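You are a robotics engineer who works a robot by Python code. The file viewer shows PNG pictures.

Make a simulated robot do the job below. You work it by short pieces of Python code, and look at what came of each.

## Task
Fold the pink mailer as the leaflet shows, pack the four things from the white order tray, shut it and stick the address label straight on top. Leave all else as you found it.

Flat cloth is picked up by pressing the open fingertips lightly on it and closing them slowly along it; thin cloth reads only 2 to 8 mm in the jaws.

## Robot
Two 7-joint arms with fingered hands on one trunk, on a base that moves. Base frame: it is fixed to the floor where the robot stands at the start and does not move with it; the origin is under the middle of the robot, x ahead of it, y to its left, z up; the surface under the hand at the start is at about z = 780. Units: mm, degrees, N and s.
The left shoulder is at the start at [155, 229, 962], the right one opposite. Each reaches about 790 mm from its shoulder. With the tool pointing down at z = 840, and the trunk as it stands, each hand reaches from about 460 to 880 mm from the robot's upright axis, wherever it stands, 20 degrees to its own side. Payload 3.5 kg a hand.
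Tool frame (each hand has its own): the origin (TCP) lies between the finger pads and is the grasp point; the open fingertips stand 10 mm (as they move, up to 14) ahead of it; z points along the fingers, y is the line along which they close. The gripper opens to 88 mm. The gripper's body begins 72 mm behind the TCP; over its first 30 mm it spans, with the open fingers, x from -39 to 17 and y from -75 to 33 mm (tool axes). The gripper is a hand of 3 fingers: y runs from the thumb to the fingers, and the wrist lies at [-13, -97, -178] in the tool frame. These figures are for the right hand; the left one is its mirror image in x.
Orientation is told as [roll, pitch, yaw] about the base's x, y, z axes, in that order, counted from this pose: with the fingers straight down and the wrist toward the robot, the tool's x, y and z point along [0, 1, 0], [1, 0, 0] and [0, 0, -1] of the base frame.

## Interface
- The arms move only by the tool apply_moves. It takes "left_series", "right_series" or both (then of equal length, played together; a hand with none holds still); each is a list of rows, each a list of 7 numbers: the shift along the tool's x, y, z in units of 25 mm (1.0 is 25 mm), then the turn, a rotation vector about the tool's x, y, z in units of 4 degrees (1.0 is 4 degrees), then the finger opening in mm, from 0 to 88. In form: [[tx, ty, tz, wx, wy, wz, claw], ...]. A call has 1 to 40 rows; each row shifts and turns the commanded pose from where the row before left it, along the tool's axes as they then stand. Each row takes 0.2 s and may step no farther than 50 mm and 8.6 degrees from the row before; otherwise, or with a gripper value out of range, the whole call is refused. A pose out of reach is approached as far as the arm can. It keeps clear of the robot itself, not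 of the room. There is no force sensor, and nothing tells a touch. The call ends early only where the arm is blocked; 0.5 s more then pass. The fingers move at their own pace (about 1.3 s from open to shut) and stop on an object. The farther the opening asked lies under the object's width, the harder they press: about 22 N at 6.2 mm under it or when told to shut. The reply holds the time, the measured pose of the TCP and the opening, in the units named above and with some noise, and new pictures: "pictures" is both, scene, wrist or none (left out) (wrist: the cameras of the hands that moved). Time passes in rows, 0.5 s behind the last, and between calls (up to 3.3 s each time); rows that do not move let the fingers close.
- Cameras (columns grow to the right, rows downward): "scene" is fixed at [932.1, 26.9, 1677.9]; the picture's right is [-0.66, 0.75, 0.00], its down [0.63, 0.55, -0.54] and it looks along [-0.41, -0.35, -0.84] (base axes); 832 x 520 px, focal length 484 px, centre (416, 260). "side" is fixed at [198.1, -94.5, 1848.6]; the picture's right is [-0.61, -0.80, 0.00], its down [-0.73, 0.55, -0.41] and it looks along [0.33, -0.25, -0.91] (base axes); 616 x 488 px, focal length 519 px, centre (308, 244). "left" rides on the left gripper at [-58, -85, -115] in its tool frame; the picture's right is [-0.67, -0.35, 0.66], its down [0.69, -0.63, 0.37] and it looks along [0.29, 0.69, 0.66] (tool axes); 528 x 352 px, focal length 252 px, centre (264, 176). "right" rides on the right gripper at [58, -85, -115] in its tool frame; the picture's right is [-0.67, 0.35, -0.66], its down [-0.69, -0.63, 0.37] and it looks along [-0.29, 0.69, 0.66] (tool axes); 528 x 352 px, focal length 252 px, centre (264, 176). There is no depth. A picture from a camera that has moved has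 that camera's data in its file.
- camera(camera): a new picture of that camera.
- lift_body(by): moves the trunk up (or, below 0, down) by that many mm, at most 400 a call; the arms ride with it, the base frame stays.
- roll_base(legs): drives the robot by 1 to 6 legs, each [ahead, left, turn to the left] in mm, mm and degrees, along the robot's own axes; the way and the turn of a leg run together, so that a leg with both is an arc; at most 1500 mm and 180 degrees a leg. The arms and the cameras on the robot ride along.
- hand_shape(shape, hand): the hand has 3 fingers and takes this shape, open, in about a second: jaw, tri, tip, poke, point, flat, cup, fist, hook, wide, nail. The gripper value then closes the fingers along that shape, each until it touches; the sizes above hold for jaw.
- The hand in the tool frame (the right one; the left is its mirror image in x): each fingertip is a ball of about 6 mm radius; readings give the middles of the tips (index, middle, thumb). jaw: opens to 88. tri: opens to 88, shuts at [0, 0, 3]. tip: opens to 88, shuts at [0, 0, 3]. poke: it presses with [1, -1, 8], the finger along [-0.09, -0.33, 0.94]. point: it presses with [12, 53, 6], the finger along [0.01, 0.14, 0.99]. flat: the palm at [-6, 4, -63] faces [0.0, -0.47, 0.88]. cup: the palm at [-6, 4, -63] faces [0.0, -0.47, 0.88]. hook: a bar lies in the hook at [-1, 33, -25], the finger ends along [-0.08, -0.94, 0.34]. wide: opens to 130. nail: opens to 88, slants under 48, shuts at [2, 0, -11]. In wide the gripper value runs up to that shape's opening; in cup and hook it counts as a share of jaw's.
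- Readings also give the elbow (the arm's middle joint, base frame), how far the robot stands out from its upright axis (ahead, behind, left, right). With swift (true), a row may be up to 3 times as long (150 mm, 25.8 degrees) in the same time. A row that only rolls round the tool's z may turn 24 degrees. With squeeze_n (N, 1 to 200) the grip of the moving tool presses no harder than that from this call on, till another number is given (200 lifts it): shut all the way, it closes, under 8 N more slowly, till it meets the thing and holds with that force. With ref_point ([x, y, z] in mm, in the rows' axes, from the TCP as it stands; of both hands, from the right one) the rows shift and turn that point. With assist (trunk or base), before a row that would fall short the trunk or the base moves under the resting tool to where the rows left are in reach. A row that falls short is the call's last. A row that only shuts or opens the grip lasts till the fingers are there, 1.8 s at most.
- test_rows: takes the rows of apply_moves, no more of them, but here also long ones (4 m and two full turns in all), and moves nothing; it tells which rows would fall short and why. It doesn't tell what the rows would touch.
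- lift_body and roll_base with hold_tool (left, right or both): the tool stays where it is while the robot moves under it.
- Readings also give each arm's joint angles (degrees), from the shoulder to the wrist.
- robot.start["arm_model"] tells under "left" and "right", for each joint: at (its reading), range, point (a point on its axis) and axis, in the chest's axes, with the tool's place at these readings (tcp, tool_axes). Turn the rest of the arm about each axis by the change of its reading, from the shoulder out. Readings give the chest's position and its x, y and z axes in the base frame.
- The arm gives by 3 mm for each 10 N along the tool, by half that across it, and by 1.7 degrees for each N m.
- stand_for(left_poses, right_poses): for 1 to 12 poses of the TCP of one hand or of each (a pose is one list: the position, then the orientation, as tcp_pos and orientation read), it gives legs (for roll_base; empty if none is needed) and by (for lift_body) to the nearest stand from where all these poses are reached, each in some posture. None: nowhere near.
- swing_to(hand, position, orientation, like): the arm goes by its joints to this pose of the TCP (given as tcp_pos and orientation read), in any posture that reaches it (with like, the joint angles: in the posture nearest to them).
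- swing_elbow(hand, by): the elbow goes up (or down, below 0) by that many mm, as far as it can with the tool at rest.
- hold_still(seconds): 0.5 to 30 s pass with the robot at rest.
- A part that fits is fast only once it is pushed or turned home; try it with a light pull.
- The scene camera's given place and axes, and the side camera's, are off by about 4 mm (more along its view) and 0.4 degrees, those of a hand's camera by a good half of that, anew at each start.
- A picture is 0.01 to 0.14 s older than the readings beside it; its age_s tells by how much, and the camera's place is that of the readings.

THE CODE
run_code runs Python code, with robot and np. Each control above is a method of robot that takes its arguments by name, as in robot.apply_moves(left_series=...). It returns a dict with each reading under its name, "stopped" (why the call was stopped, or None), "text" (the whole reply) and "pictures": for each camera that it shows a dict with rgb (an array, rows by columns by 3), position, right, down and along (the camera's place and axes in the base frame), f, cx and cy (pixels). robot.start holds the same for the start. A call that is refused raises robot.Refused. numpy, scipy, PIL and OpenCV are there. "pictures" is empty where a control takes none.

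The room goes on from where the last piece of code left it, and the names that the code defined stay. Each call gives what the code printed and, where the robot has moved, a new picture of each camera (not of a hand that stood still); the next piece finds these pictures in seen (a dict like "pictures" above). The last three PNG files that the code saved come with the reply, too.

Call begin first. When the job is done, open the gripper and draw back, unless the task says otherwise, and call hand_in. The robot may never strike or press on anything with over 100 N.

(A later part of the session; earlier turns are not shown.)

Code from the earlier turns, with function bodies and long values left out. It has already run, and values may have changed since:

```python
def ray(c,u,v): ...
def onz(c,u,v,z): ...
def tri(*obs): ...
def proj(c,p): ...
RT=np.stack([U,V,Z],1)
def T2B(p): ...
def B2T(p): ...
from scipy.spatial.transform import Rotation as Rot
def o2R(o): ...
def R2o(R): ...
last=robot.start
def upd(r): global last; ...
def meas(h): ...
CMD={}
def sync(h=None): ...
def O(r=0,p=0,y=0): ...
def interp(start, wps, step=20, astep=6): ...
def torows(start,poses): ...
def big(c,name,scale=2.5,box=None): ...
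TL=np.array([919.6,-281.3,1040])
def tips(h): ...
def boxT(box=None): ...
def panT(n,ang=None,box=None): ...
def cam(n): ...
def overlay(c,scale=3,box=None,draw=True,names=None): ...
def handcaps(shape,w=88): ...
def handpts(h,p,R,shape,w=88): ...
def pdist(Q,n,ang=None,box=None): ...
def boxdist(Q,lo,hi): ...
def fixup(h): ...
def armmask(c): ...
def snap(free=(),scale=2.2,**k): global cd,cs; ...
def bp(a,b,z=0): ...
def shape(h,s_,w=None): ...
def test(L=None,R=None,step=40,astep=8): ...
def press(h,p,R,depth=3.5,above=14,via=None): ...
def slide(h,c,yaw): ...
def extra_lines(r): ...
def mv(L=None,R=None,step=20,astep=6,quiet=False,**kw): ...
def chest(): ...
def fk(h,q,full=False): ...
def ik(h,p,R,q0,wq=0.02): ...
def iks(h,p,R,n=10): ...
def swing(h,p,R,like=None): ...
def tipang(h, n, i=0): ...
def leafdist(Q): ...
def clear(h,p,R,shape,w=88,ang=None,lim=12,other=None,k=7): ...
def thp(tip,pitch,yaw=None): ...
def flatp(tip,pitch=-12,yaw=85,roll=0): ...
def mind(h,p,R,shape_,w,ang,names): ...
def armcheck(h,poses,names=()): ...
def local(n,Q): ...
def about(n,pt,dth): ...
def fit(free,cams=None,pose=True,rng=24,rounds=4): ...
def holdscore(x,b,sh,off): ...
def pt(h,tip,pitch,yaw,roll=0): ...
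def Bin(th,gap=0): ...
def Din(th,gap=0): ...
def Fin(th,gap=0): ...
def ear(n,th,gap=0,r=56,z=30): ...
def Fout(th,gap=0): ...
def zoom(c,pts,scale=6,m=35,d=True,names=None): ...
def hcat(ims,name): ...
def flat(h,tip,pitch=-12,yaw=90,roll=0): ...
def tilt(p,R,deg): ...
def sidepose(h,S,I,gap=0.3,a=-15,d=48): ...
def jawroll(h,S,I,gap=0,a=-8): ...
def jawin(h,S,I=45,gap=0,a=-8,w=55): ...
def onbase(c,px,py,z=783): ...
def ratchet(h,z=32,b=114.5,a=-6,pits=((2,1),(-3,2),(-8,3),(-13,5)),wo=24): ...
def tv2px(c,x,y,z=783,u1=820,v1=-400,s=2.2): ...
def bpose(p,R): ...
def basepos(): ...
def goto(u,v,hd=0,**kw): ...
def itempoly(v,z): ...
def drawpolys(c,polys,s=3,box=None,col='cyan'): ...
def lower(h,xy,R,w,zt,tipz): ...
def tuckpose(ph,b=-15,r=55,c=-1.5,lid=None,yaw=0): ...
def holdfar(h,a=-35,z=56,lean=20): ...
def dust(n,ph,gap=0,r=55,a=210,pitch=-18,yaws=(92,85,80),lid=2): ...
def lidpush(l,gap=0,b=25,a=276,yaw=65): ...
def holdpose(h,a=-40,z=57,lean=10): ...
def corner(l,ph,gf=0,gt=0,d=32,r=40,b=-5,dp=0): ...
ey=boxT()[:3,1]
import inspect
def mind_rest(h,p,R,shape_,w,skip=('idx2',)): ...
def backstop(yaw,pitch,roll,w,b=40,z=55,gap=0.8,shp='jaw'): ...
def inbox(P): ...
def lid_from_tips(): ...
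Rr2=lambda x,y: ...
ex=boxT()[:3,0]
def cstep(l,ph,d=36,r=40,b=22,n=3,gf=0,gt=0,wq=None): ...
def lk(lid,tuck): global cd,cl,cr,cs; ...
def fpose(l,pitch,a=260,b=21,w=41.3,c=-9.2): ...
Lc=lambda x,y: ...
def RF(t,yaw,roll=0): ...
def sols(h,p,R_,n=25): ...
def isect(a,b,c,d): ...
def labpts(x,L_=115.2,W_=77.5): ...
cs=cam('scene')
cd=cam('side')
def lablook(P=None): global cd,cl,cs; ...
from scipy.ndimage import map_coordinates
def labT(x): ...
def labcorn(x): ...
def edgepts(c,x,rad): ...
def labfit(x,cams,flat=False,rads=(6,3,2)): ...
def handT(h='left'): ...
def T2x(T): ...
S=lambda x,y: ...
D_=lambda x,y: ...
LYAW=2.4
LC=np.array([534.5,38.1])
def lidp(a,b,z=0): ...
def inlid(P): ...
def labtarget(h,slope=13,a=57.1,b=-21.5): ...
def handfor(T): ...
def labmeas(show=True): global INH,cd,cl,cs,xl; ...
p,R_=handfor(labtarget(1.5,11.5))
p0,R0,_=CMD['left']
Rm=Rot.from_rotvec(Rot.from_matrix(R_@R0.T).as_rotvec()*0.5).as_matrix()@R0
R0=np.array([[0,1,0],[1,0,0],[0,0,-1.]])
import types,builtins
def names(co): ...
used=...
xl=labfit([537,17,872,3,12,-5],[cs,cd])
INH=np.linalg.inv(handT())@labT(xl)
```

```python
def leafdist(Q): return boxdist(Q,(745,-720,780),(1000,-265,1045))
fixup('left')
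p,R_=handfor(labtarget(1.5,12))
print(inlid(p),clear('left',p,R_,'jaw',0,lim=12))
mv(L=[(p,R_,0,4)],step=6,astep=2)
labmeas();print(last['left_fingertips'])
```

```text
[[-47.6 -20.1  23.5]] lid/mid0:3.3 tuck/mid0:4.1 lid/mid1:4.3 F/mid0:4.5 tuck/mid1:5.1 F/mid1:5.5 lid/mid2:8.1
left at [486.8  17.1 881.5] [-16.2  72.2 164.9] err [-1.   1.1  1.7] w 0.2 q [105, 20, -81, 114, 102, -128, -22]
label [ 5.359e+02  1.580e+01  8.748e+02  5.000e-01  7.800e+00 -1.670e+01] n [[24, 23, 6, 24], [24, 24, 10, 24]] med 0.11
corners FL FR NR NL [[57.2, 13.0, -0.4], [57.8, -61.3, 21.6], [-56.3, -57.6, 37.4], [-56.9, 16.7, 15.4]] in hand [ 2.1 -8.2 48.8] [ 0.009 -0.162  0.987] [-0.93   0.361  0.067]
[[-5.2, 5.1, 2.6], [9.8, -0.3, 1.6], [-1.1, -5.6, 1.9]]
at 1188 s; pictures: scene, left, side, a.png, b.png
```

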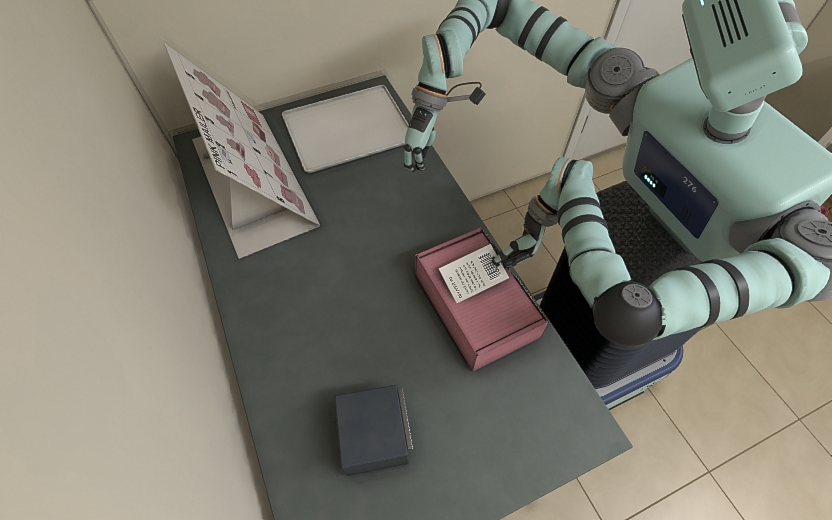

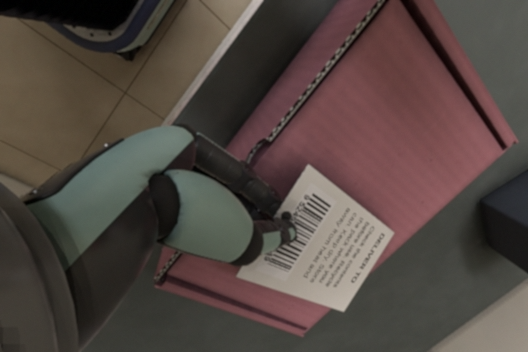

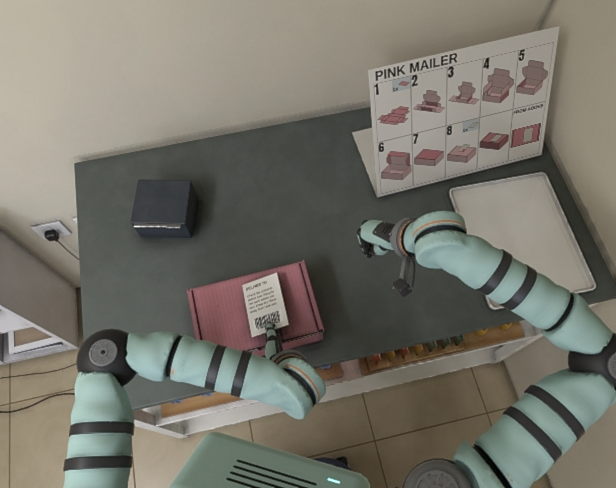

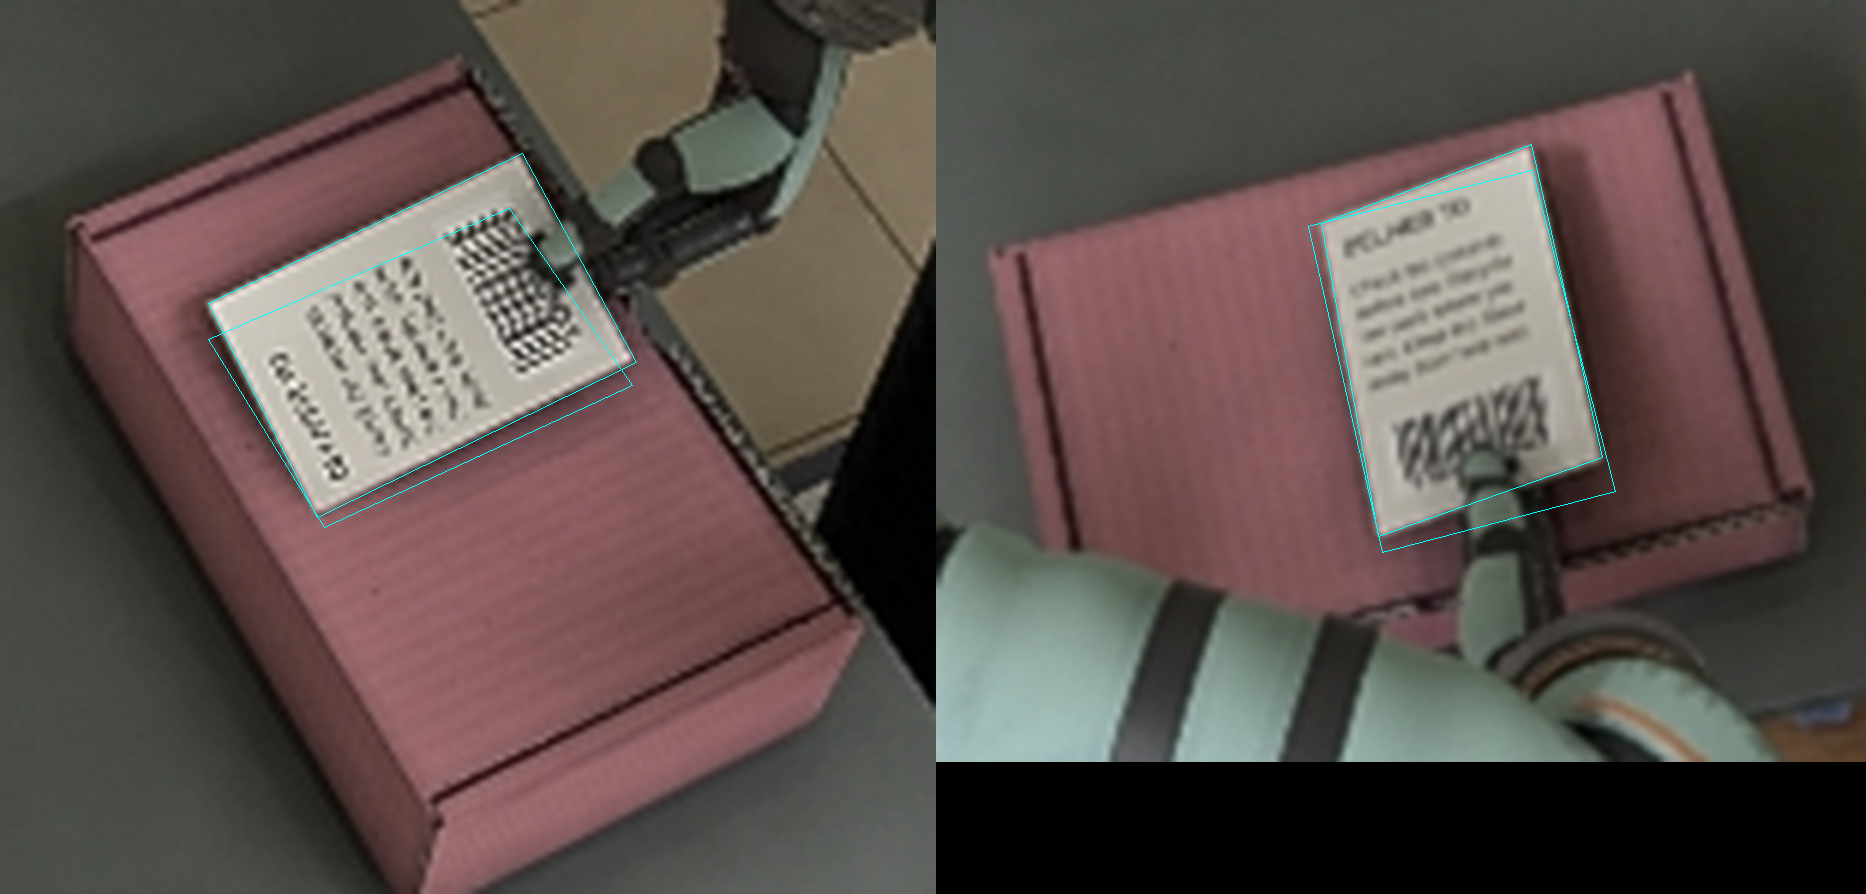

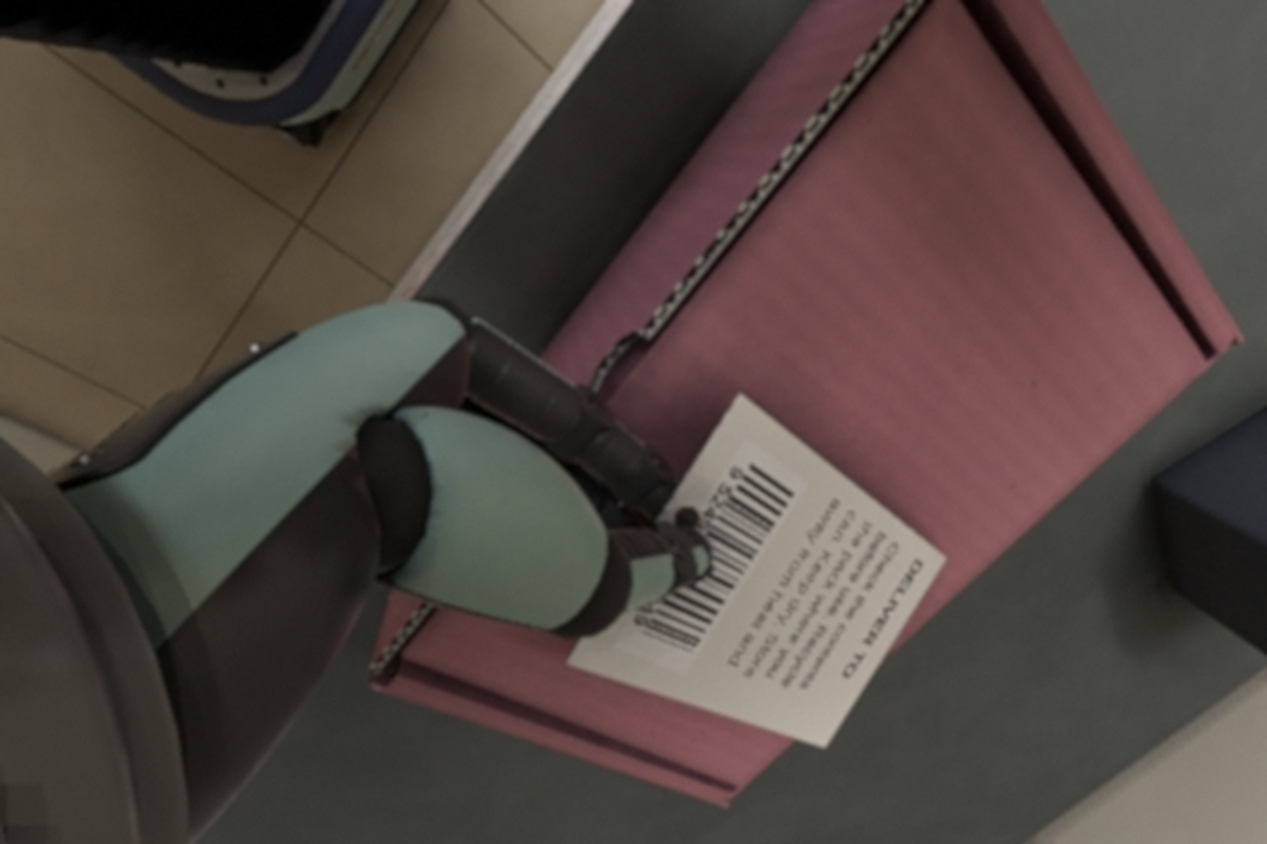

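```python
fixup('left')
pl,Rl,_=CMD['left']
Rz=Rot.from_euler('z',2.4,degrees=True).as_matrix()
Rh=O(0,0,LYAW+84)
hov=lidp(46,-120,90)
okr=test(R=[(hov,Rh,36)]);armcheck('right',[(hov,Rh),(lidp(46,-21.5,12),Rh)],['lid','SR'])
mv(L=[(pl+[0,0,4],Rl,0,2),(pl+[0,-1,4],Rz@Rl,0,3)],R=[(hov,Rh,36)],step=20,astep=6)
labmeas();print(last['left_fingertips'],B2T(last['right_elbow']).round())
```

```text
7 rows: ['every row is in reach']
right keep worst (134, 'SR', 1) elbow z [1041, 993]
right mid worst (130, 'SR', 1) elbow z [1032, 979]
left at [488.4  14.6 882.4] [-18.5  71.9 164.8] err [ 1.6 -1.5 -3.1] w 0.4 q [107, 19, -82, 112, 104, -128, -20]
right at [585.9 -78.8 947.2] [ 0.  -0.2 86.4] err [0.4 1.1 0.9] w 33.6 q [83, 61, -46, 91, 137, -92, -11]
label [536.3  19.5 872.3   5.9  12.2  -4. ] n [[24, 24, 9, 24], [24, 22, 7, 24]] med 0.11
corners FL FR NR NL [[54.3, 23.3, 1.2], [60.2, -53.8, 6.5], [-52.2, -60.7, 30.8], [-58.1, 16.4, 25.5]] in hand [-1.8 -4.4 49. ] [-0.038 -0.083  0.996] [-0.983  0.181 -0.022]
[[-5.8, 4.5, 1.0], [9.5, 1.3, 3.4], [-1.4, -4.6, 1.7]] [ 378. -356. 1046.]
at 1190 s; pictures: scene, right, side, a.png, b.png
```

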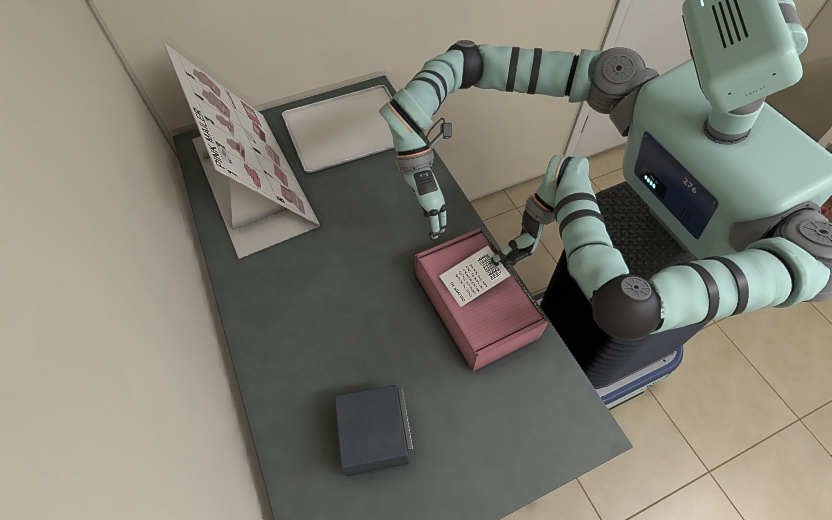

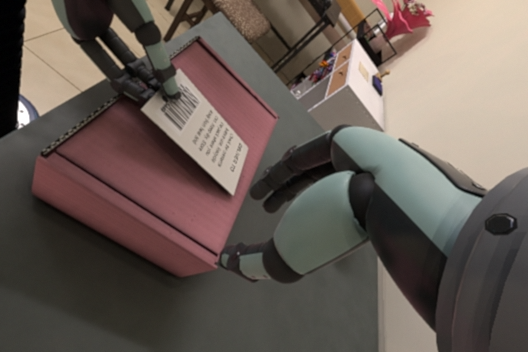

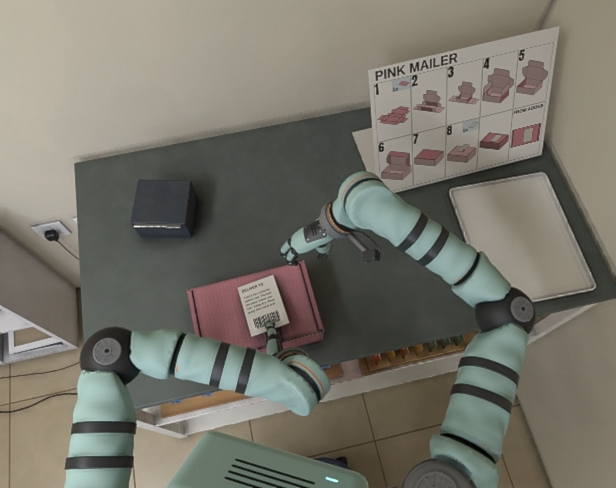

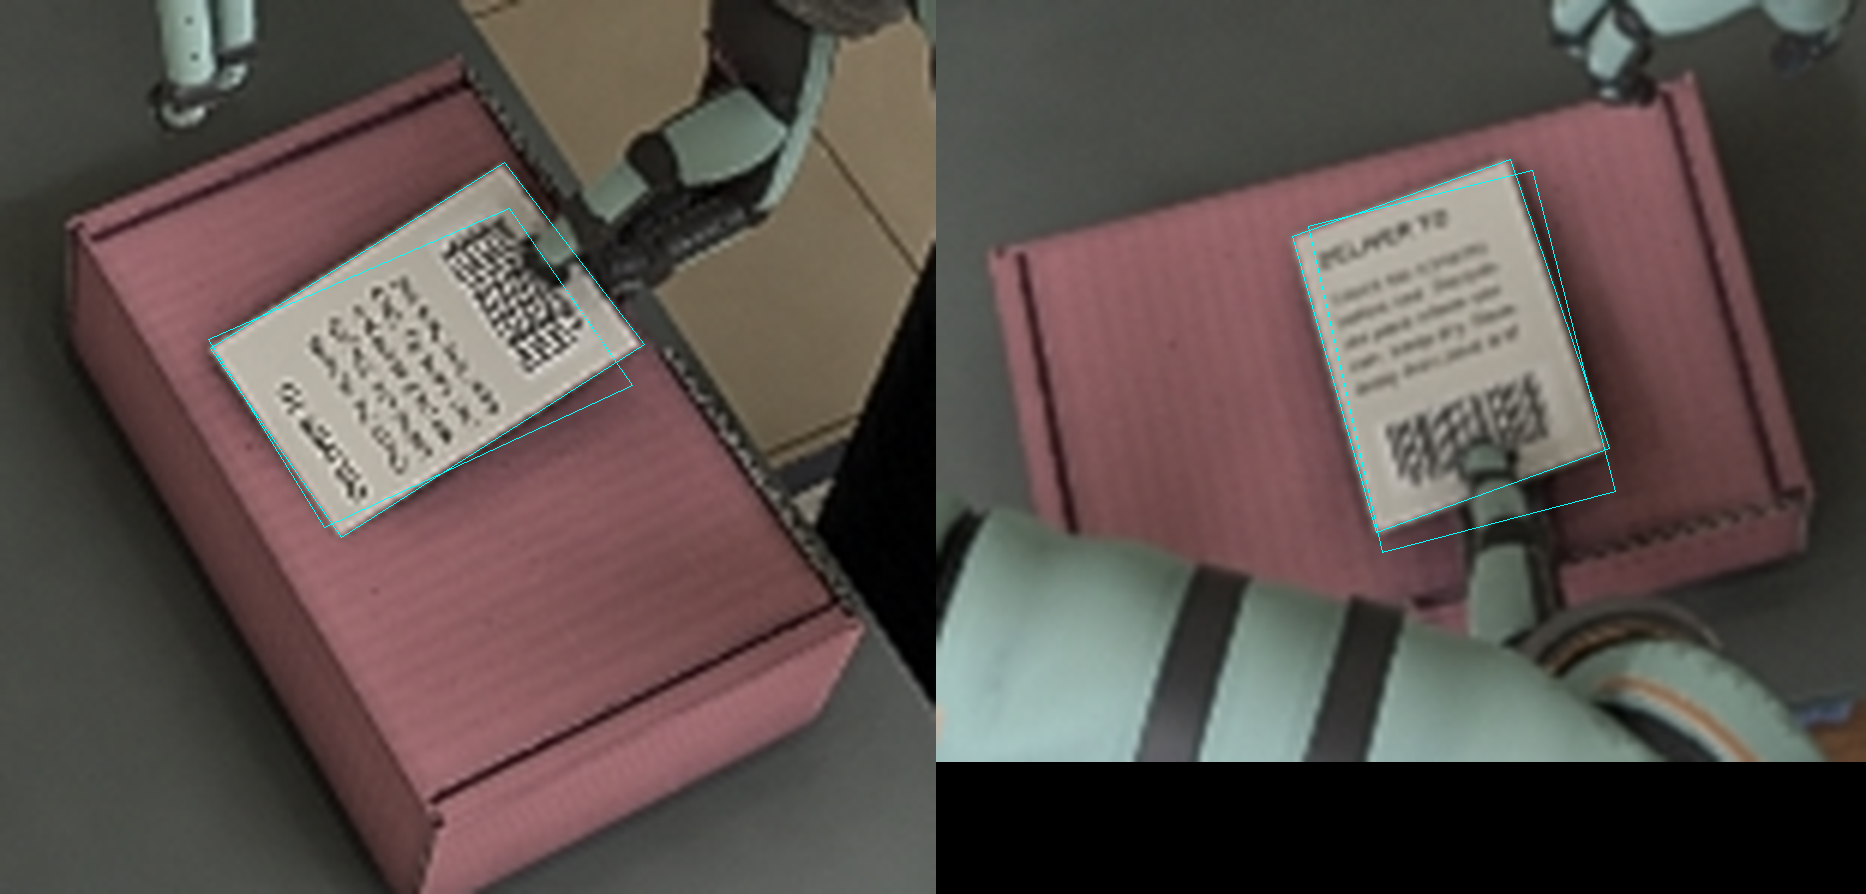

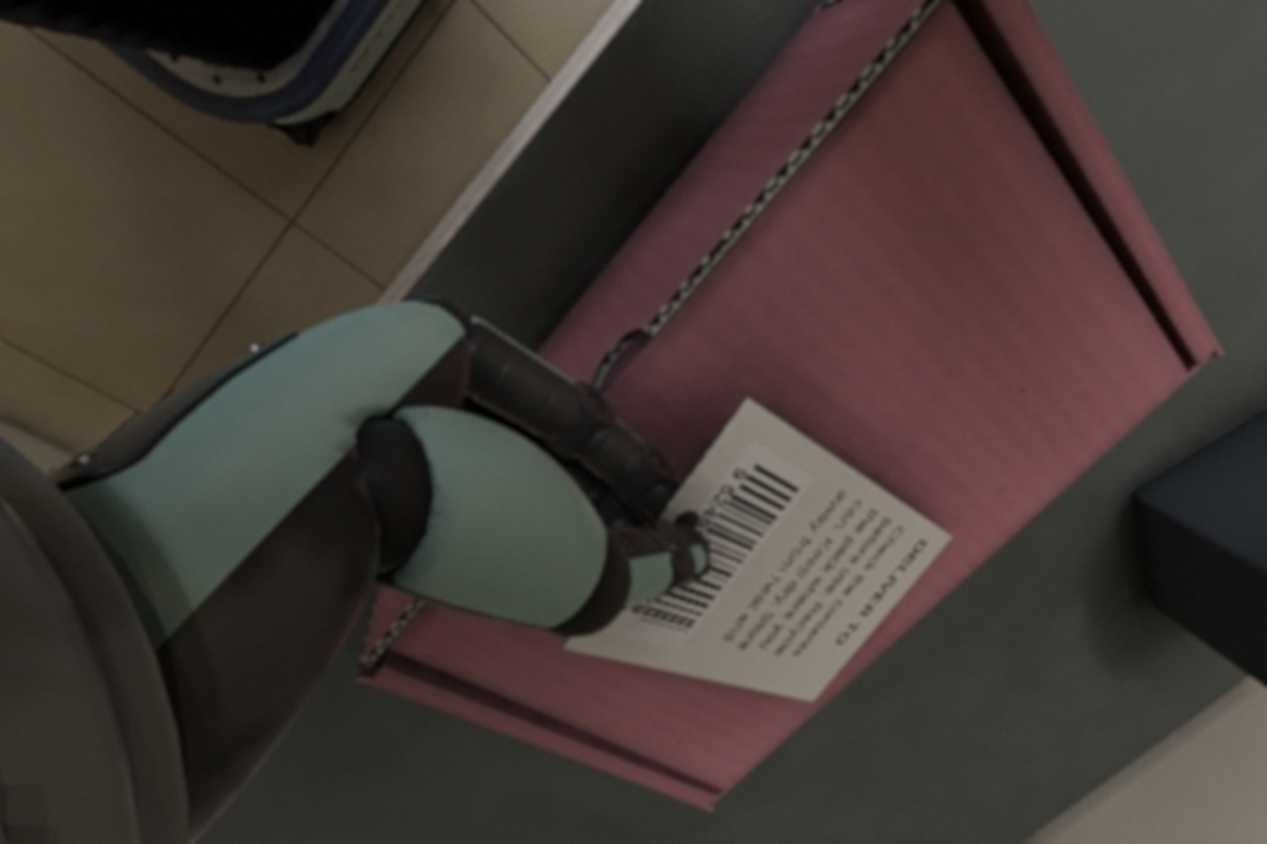

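```python
fixup('left')
pl,Rl,_=CMD['left']
Rz=Rot.from_euler('z',-2.5,degrees=True).as_matrix()
mv(L=[(pl+[0,0,0.5],Rz@Rl,0,2),(pl+[0,0,2],Rz@Rl,6,3)],step=5,astep=2)
labmeas();print(last['left_fingertips'],inlid(tips('left')))
cr=cam('right');big(cr,'c.png',4,(20,20,330,290))
```

```text
left at [488.6  14.7 884.4] [-18.5  72.5 162.5] err [0.2 0.1 0. ] w 4.0 q [105, 19, -81, 114, 103, -129, -21]
label [537.4  13.5 872.7  -1.   13.6  -2.2] n [[24, 24, 7, 24], [24, 24, 9, 24]] med 0.11
corners FL FR NR NL [[59.7, 10.7, 1.5], [55.8, -66.7, 4.3], [-56.0, -60.1, 31.4], [-52.1, 17.3, 28.6]] in hand [ 2.5 -3.  50.1] [ 0.042 -0.056  0.998] [-0.991  0.123  0.049]
[[-5.0, 6.0, 1.7], [8.7, 4.4, 2.1], [-1.5, -6.8, 1.7]] [[-46.8 -15.9  22.4]
 [-46.4 -29.7  22.5]
 [-43.3 -20.7  34.2]]
at 1192 s; pictures: scene, left, side, a.png, b.png, c.png
```

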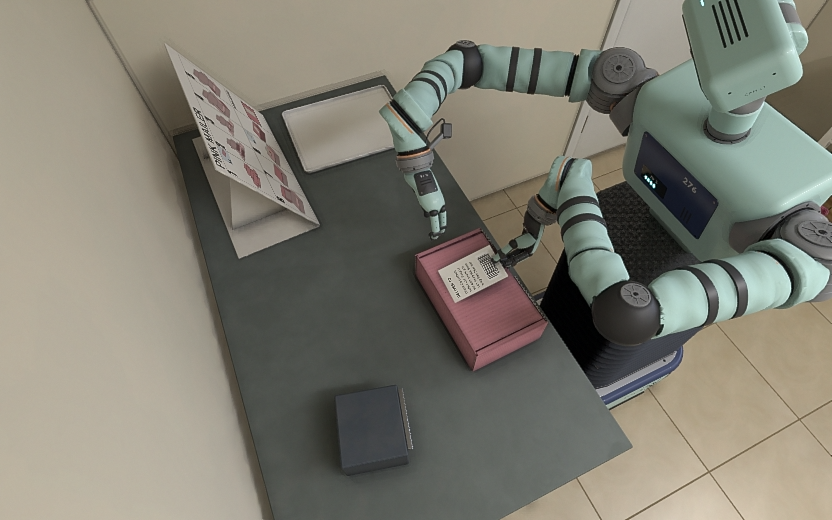

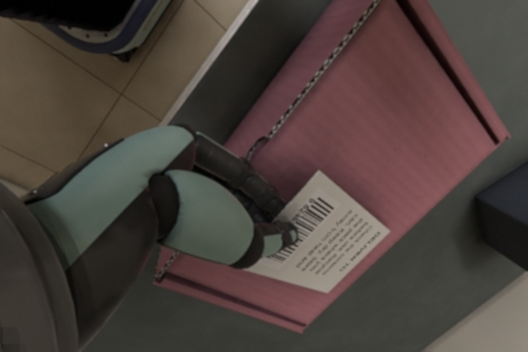

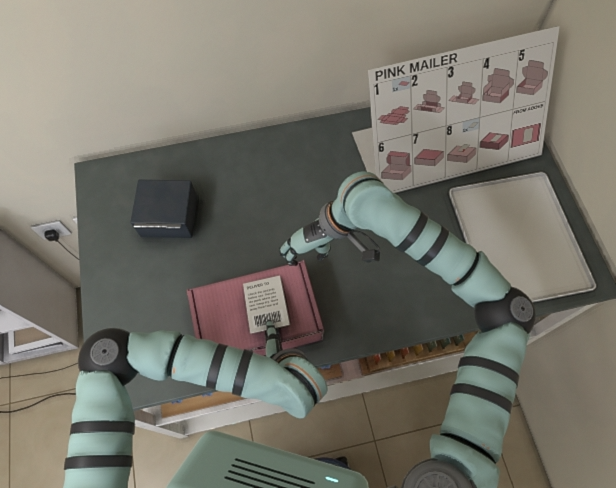

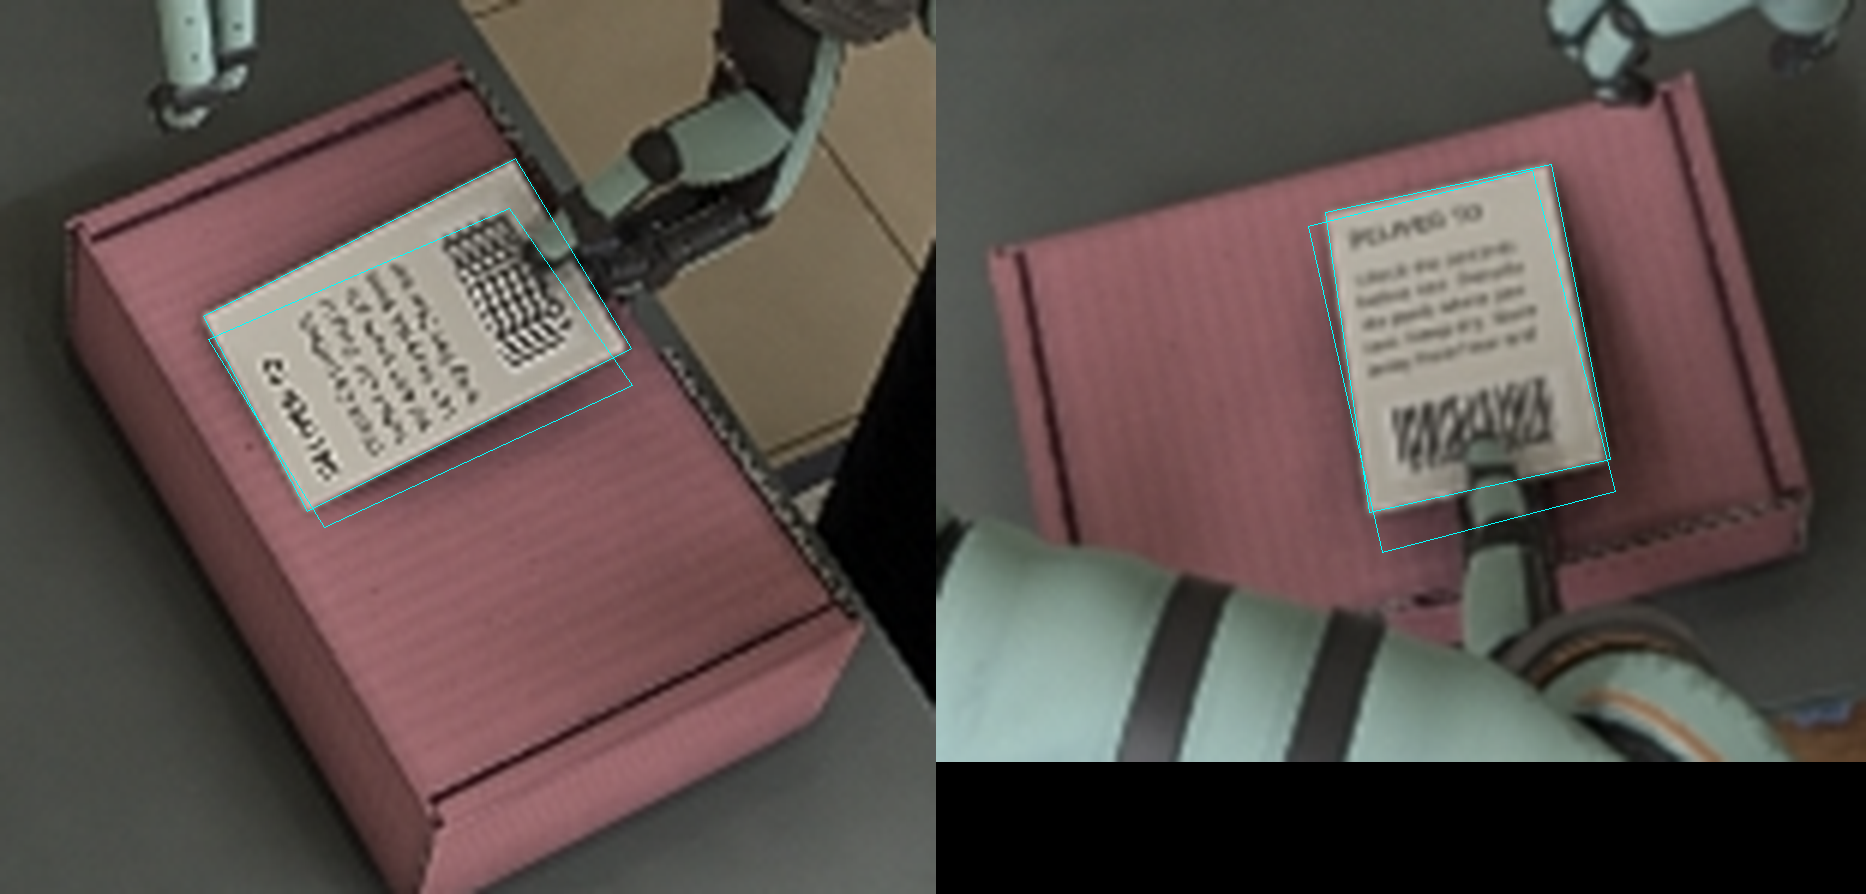

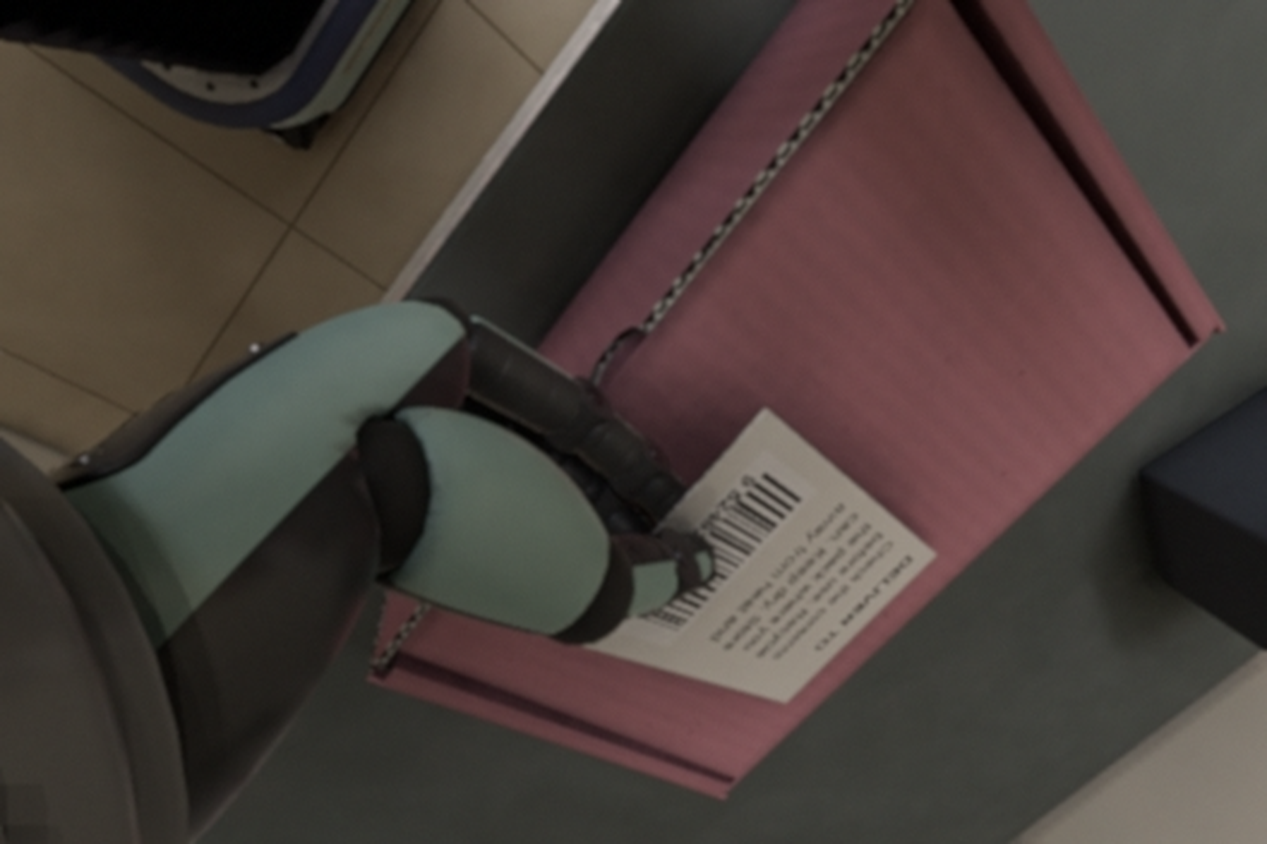

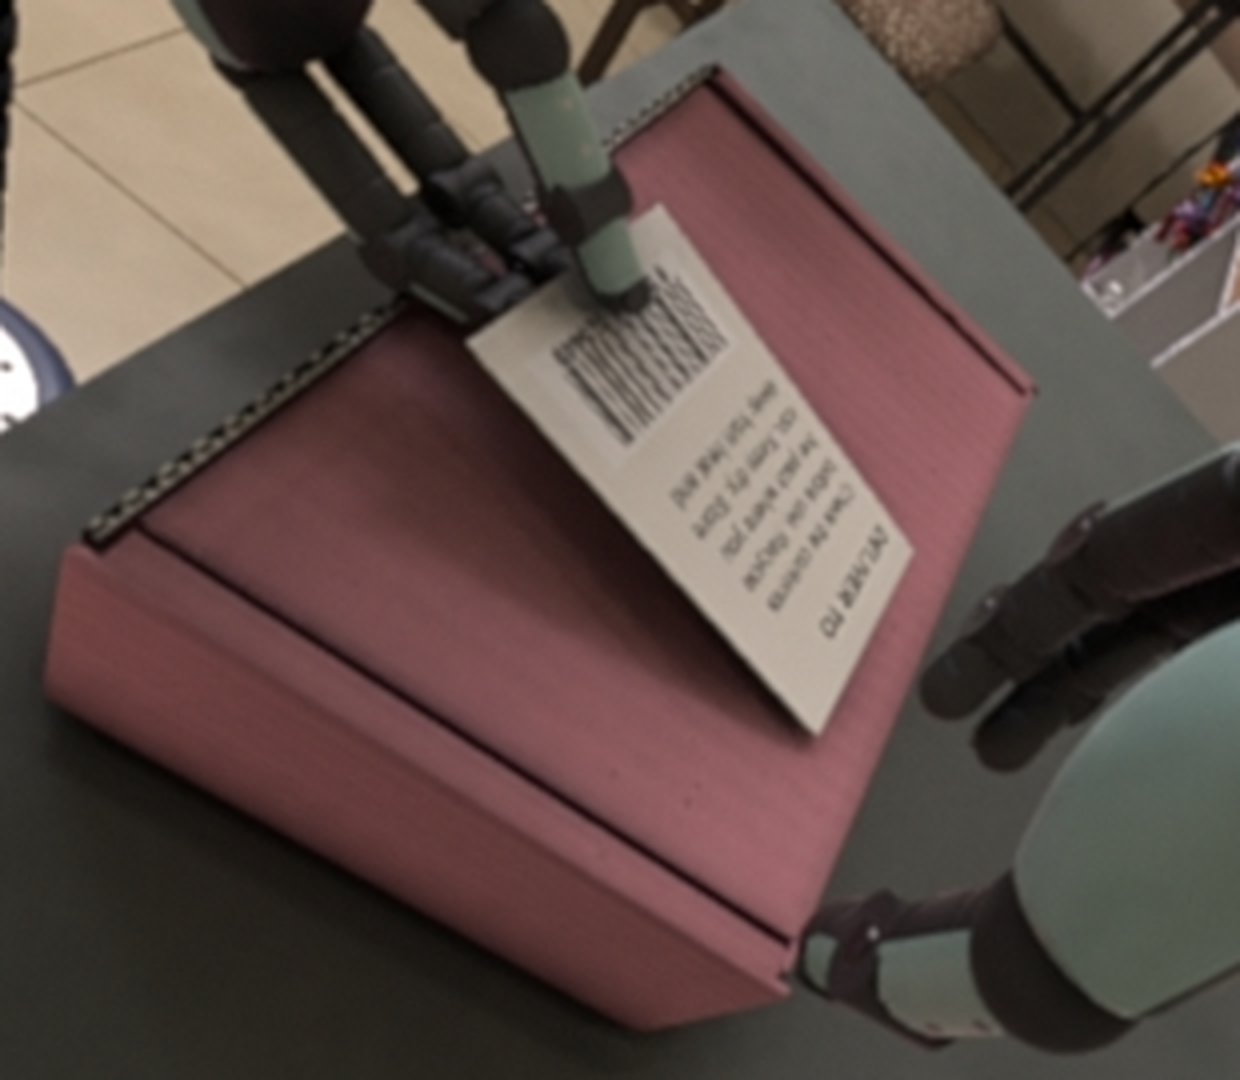

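```python
def lidfit(cams):
    global LYAW,LC
    E=[]
    for c in cams:
        G=c['rgb'][...,0].astype(float)
        for sb in(112,-112):
            for a in np.linspace(-62,62,25):
                bs=np.arange(-7,7.01,0.25)+sb;px=proj(c,T2B(np.array([lidp(a,b) for b in bs])));v=map_coordinates(G,(px-0.5).T[::-1],order=1)
                col=c['rgb'][int(px[0,1]),int(px[0,0])].astype(float);col2=c['rgb'][int(px[-1,1]),int(px[-1,0])].astype(float)
                if min(col[0]-col[1],col2[0]-col2[1])<25: continue
                wv=np.clip(0.85*min(v[0],v[-1])-v,0,None)
                if wv.max()<12: continue
                E.append((cams.index(c) if False else [id(k) for k in cams].index(id(c)),np.sign(sb),a,wv@bs/wv.sum()))
    E=np.array(E);out=[]
    for ci in range(len(cams)):
        for s in(1,-1):
            e=E[(E[:,0]==ci)&(E[:,1]==s)]
            if len(e)>8: k=np.polyfit(e[:,2],e[:,3],1);out.append((ci,s,len(e),round(np.degrees(k[0]),2),round(k[1],1)))
    print(out);return out
lidfit([cs,cd])
fixup('left');pl,Rl,wl=CMD['left']
Rz=Rot.from_euler('z',3.2,degrees=True).as_matrix()
mv(L=[(pl+[-0.5,0,0],Rz@Rl,wl,4)],step=5,astep=2)
labmeas();print(last['left_fingertips'],inlid(tips('left')));lidfit([cs,cd])
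```

```text
[(0, 1, 25, np.float64(0.18), np.float64(111.6)), (0, -1, 25, np.float64(-0.28), np.float64(-111.9)), (1, 1, 18, np.float64(0.36), np.float64(112.4)), (1, -1, 25, np.float64(-0.14), np.float64(-110.7))]
left at [488.7  16.1 884.5] [-18.5  72.1 165.3] err [0.6 1.4 0.1] w 4.4 q [107, 19, -82, 112, 105, -129, -18]
label [536.9  14.1 871.6  -1.5  14.6   1.2] n [[24, 24, 10, 24], [24, 23, 8, 24]] med 0.11
corners FL FR NR NL [[59.8, 10.8, 1.5], [54.2, -66.4, -0.0], [-57.1, -58.9, 29.0], [-51.4, 18.3, 30.6]] in hand [ 5.7 -2.2 49.5] [ 0.099 -0.049  0.994] [-0.994  0.05   0.101]
[[-5.0, 6.0, 1.7], [8.7, 6.2, 2.6], [-1.5, -6.8, 1.7]] [[-46.9 -14.5  22.5]
 [-45.9 -28.1  20.7]
 [-43.1 -19.1  34.3]]
[(0, 1, 25, np.float64(0.19), np.float64(111.6)), (0, -1, 25, np.float64(-0.29), np.float64(-111.9)), (1, 1, 16, np.float64(0.39), np.float64(112.3)), (1, -1, 25, np.float64(-0.14), np.float64(-110.7))]
at 1194 s; pictures: scene, side, a.png, b.png
```

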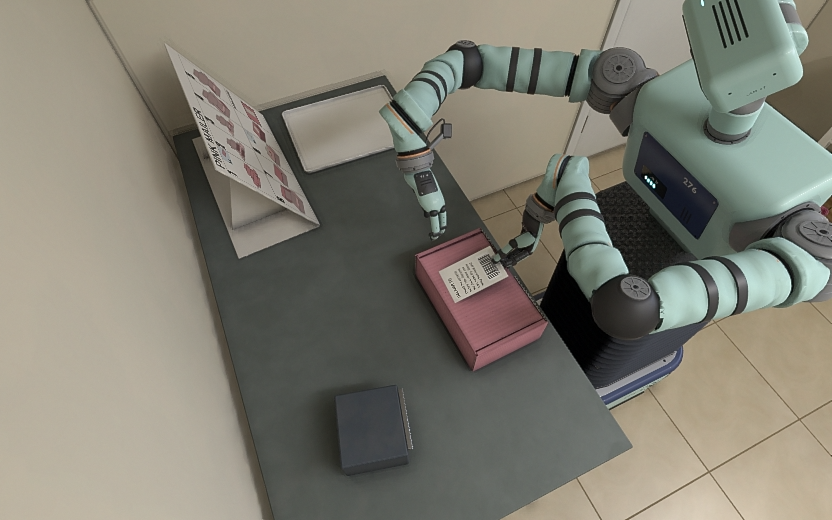

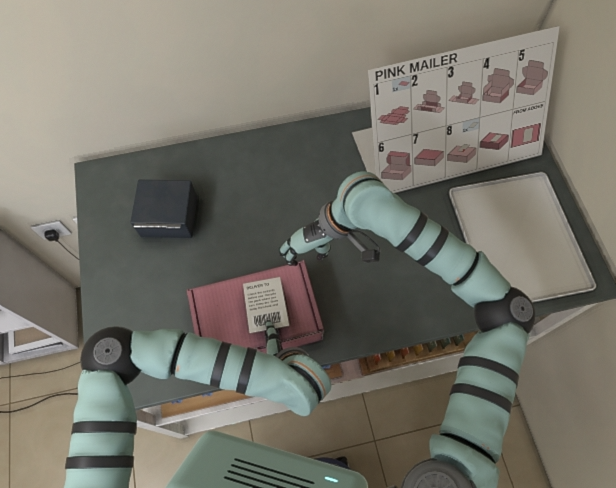

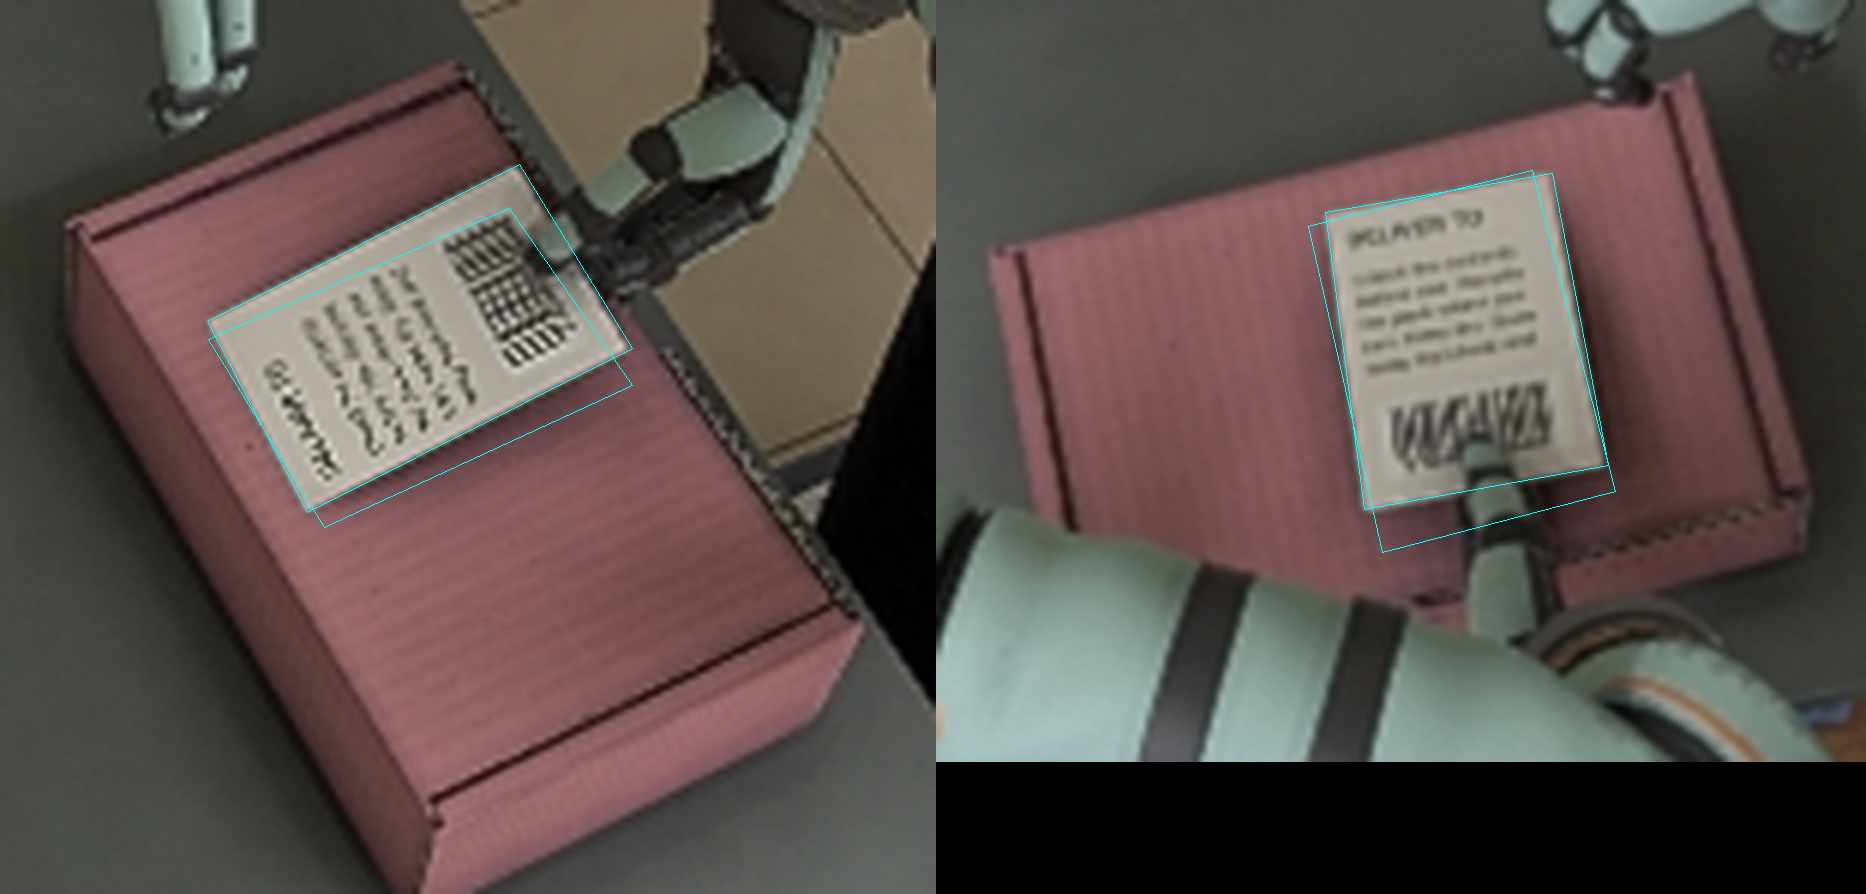

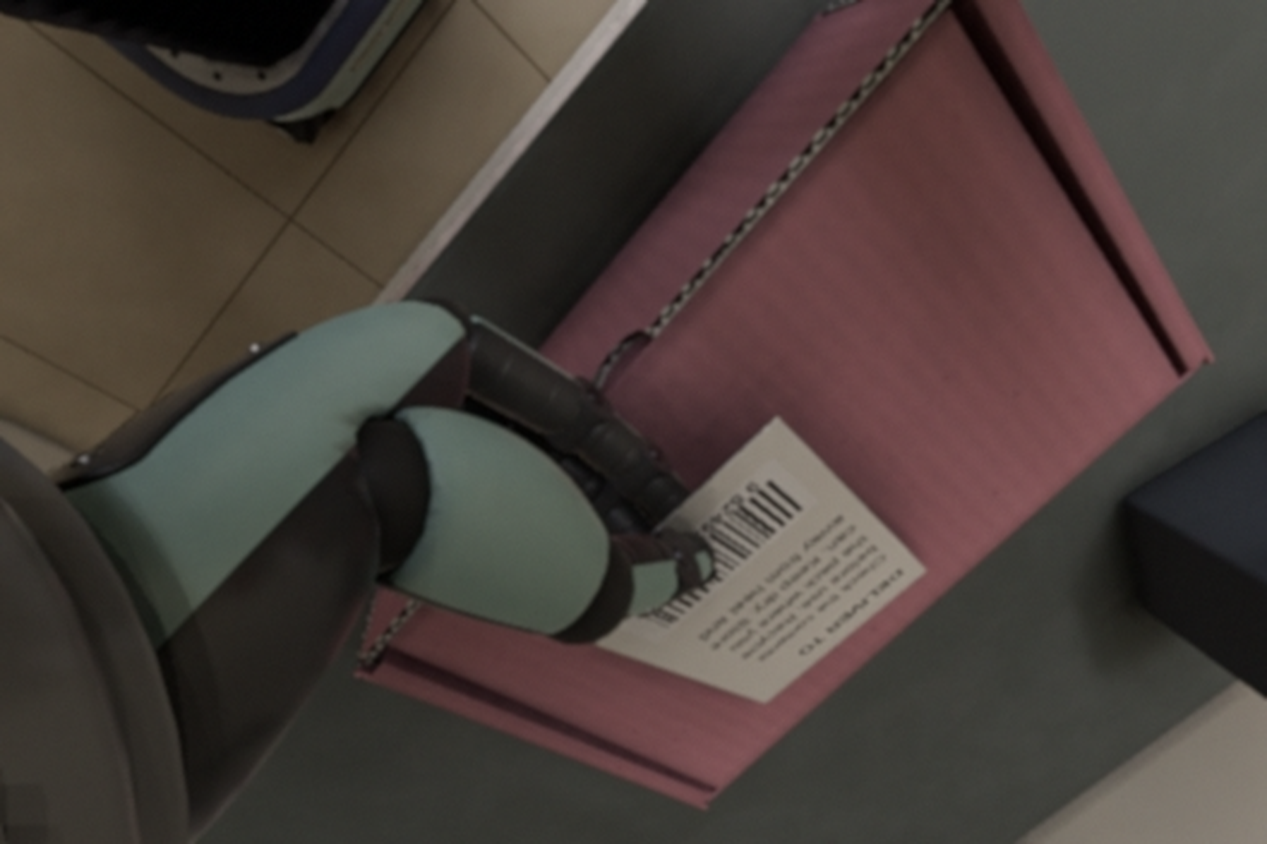

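```python
def lshift(da,db,dz=0,n=4,show=True):
    pl,Rl,wl=CMD['left'];d=lidp(da,db,dz)-lidp(0,0,0)
    mv(L=[(pl+d,Rl,wl,n)],step=5,quiet=True)
    labmeas(show);cn=inlid(labcorn(xl))
    print('  yaw err',round(xl[3]-LYAW,1),'far mid',cn[:2].mean(0).round(1),'near mid',cn[2:].mean(0).round(1),'tips',inlid(tips('left')).tolist())
lshift(0,-7.5)
```

```text
label [537.1   9.8 871.4   2.2  14.1   1.1] n [[24, 24, 8, 24], [24, 23, 9, 24]] med 0.13
corners FL FR NR NL [[57.6, 10.1, 1.7], [56.9, -67.4, 0.3], [-54.8, -67.0, 28.4], [-54.2, 10.5, 29.8]] in hand [ 1.4 -3.3 49.8] [ 0.037 -0.054  0.998] [-0.997  0.073  0.041]
  yaw err -0.2 far mid [ 57.2 -28.6   1. ] near mid [-54.5 -28.2  29.1] tips [[-47.4, -23.0, 20.9], [-46.5, -36.6, 19.1], [-43.6, -27.7, 32.7]]
at 1195 s; pictures: scene, left, side, a.png, b.png
```

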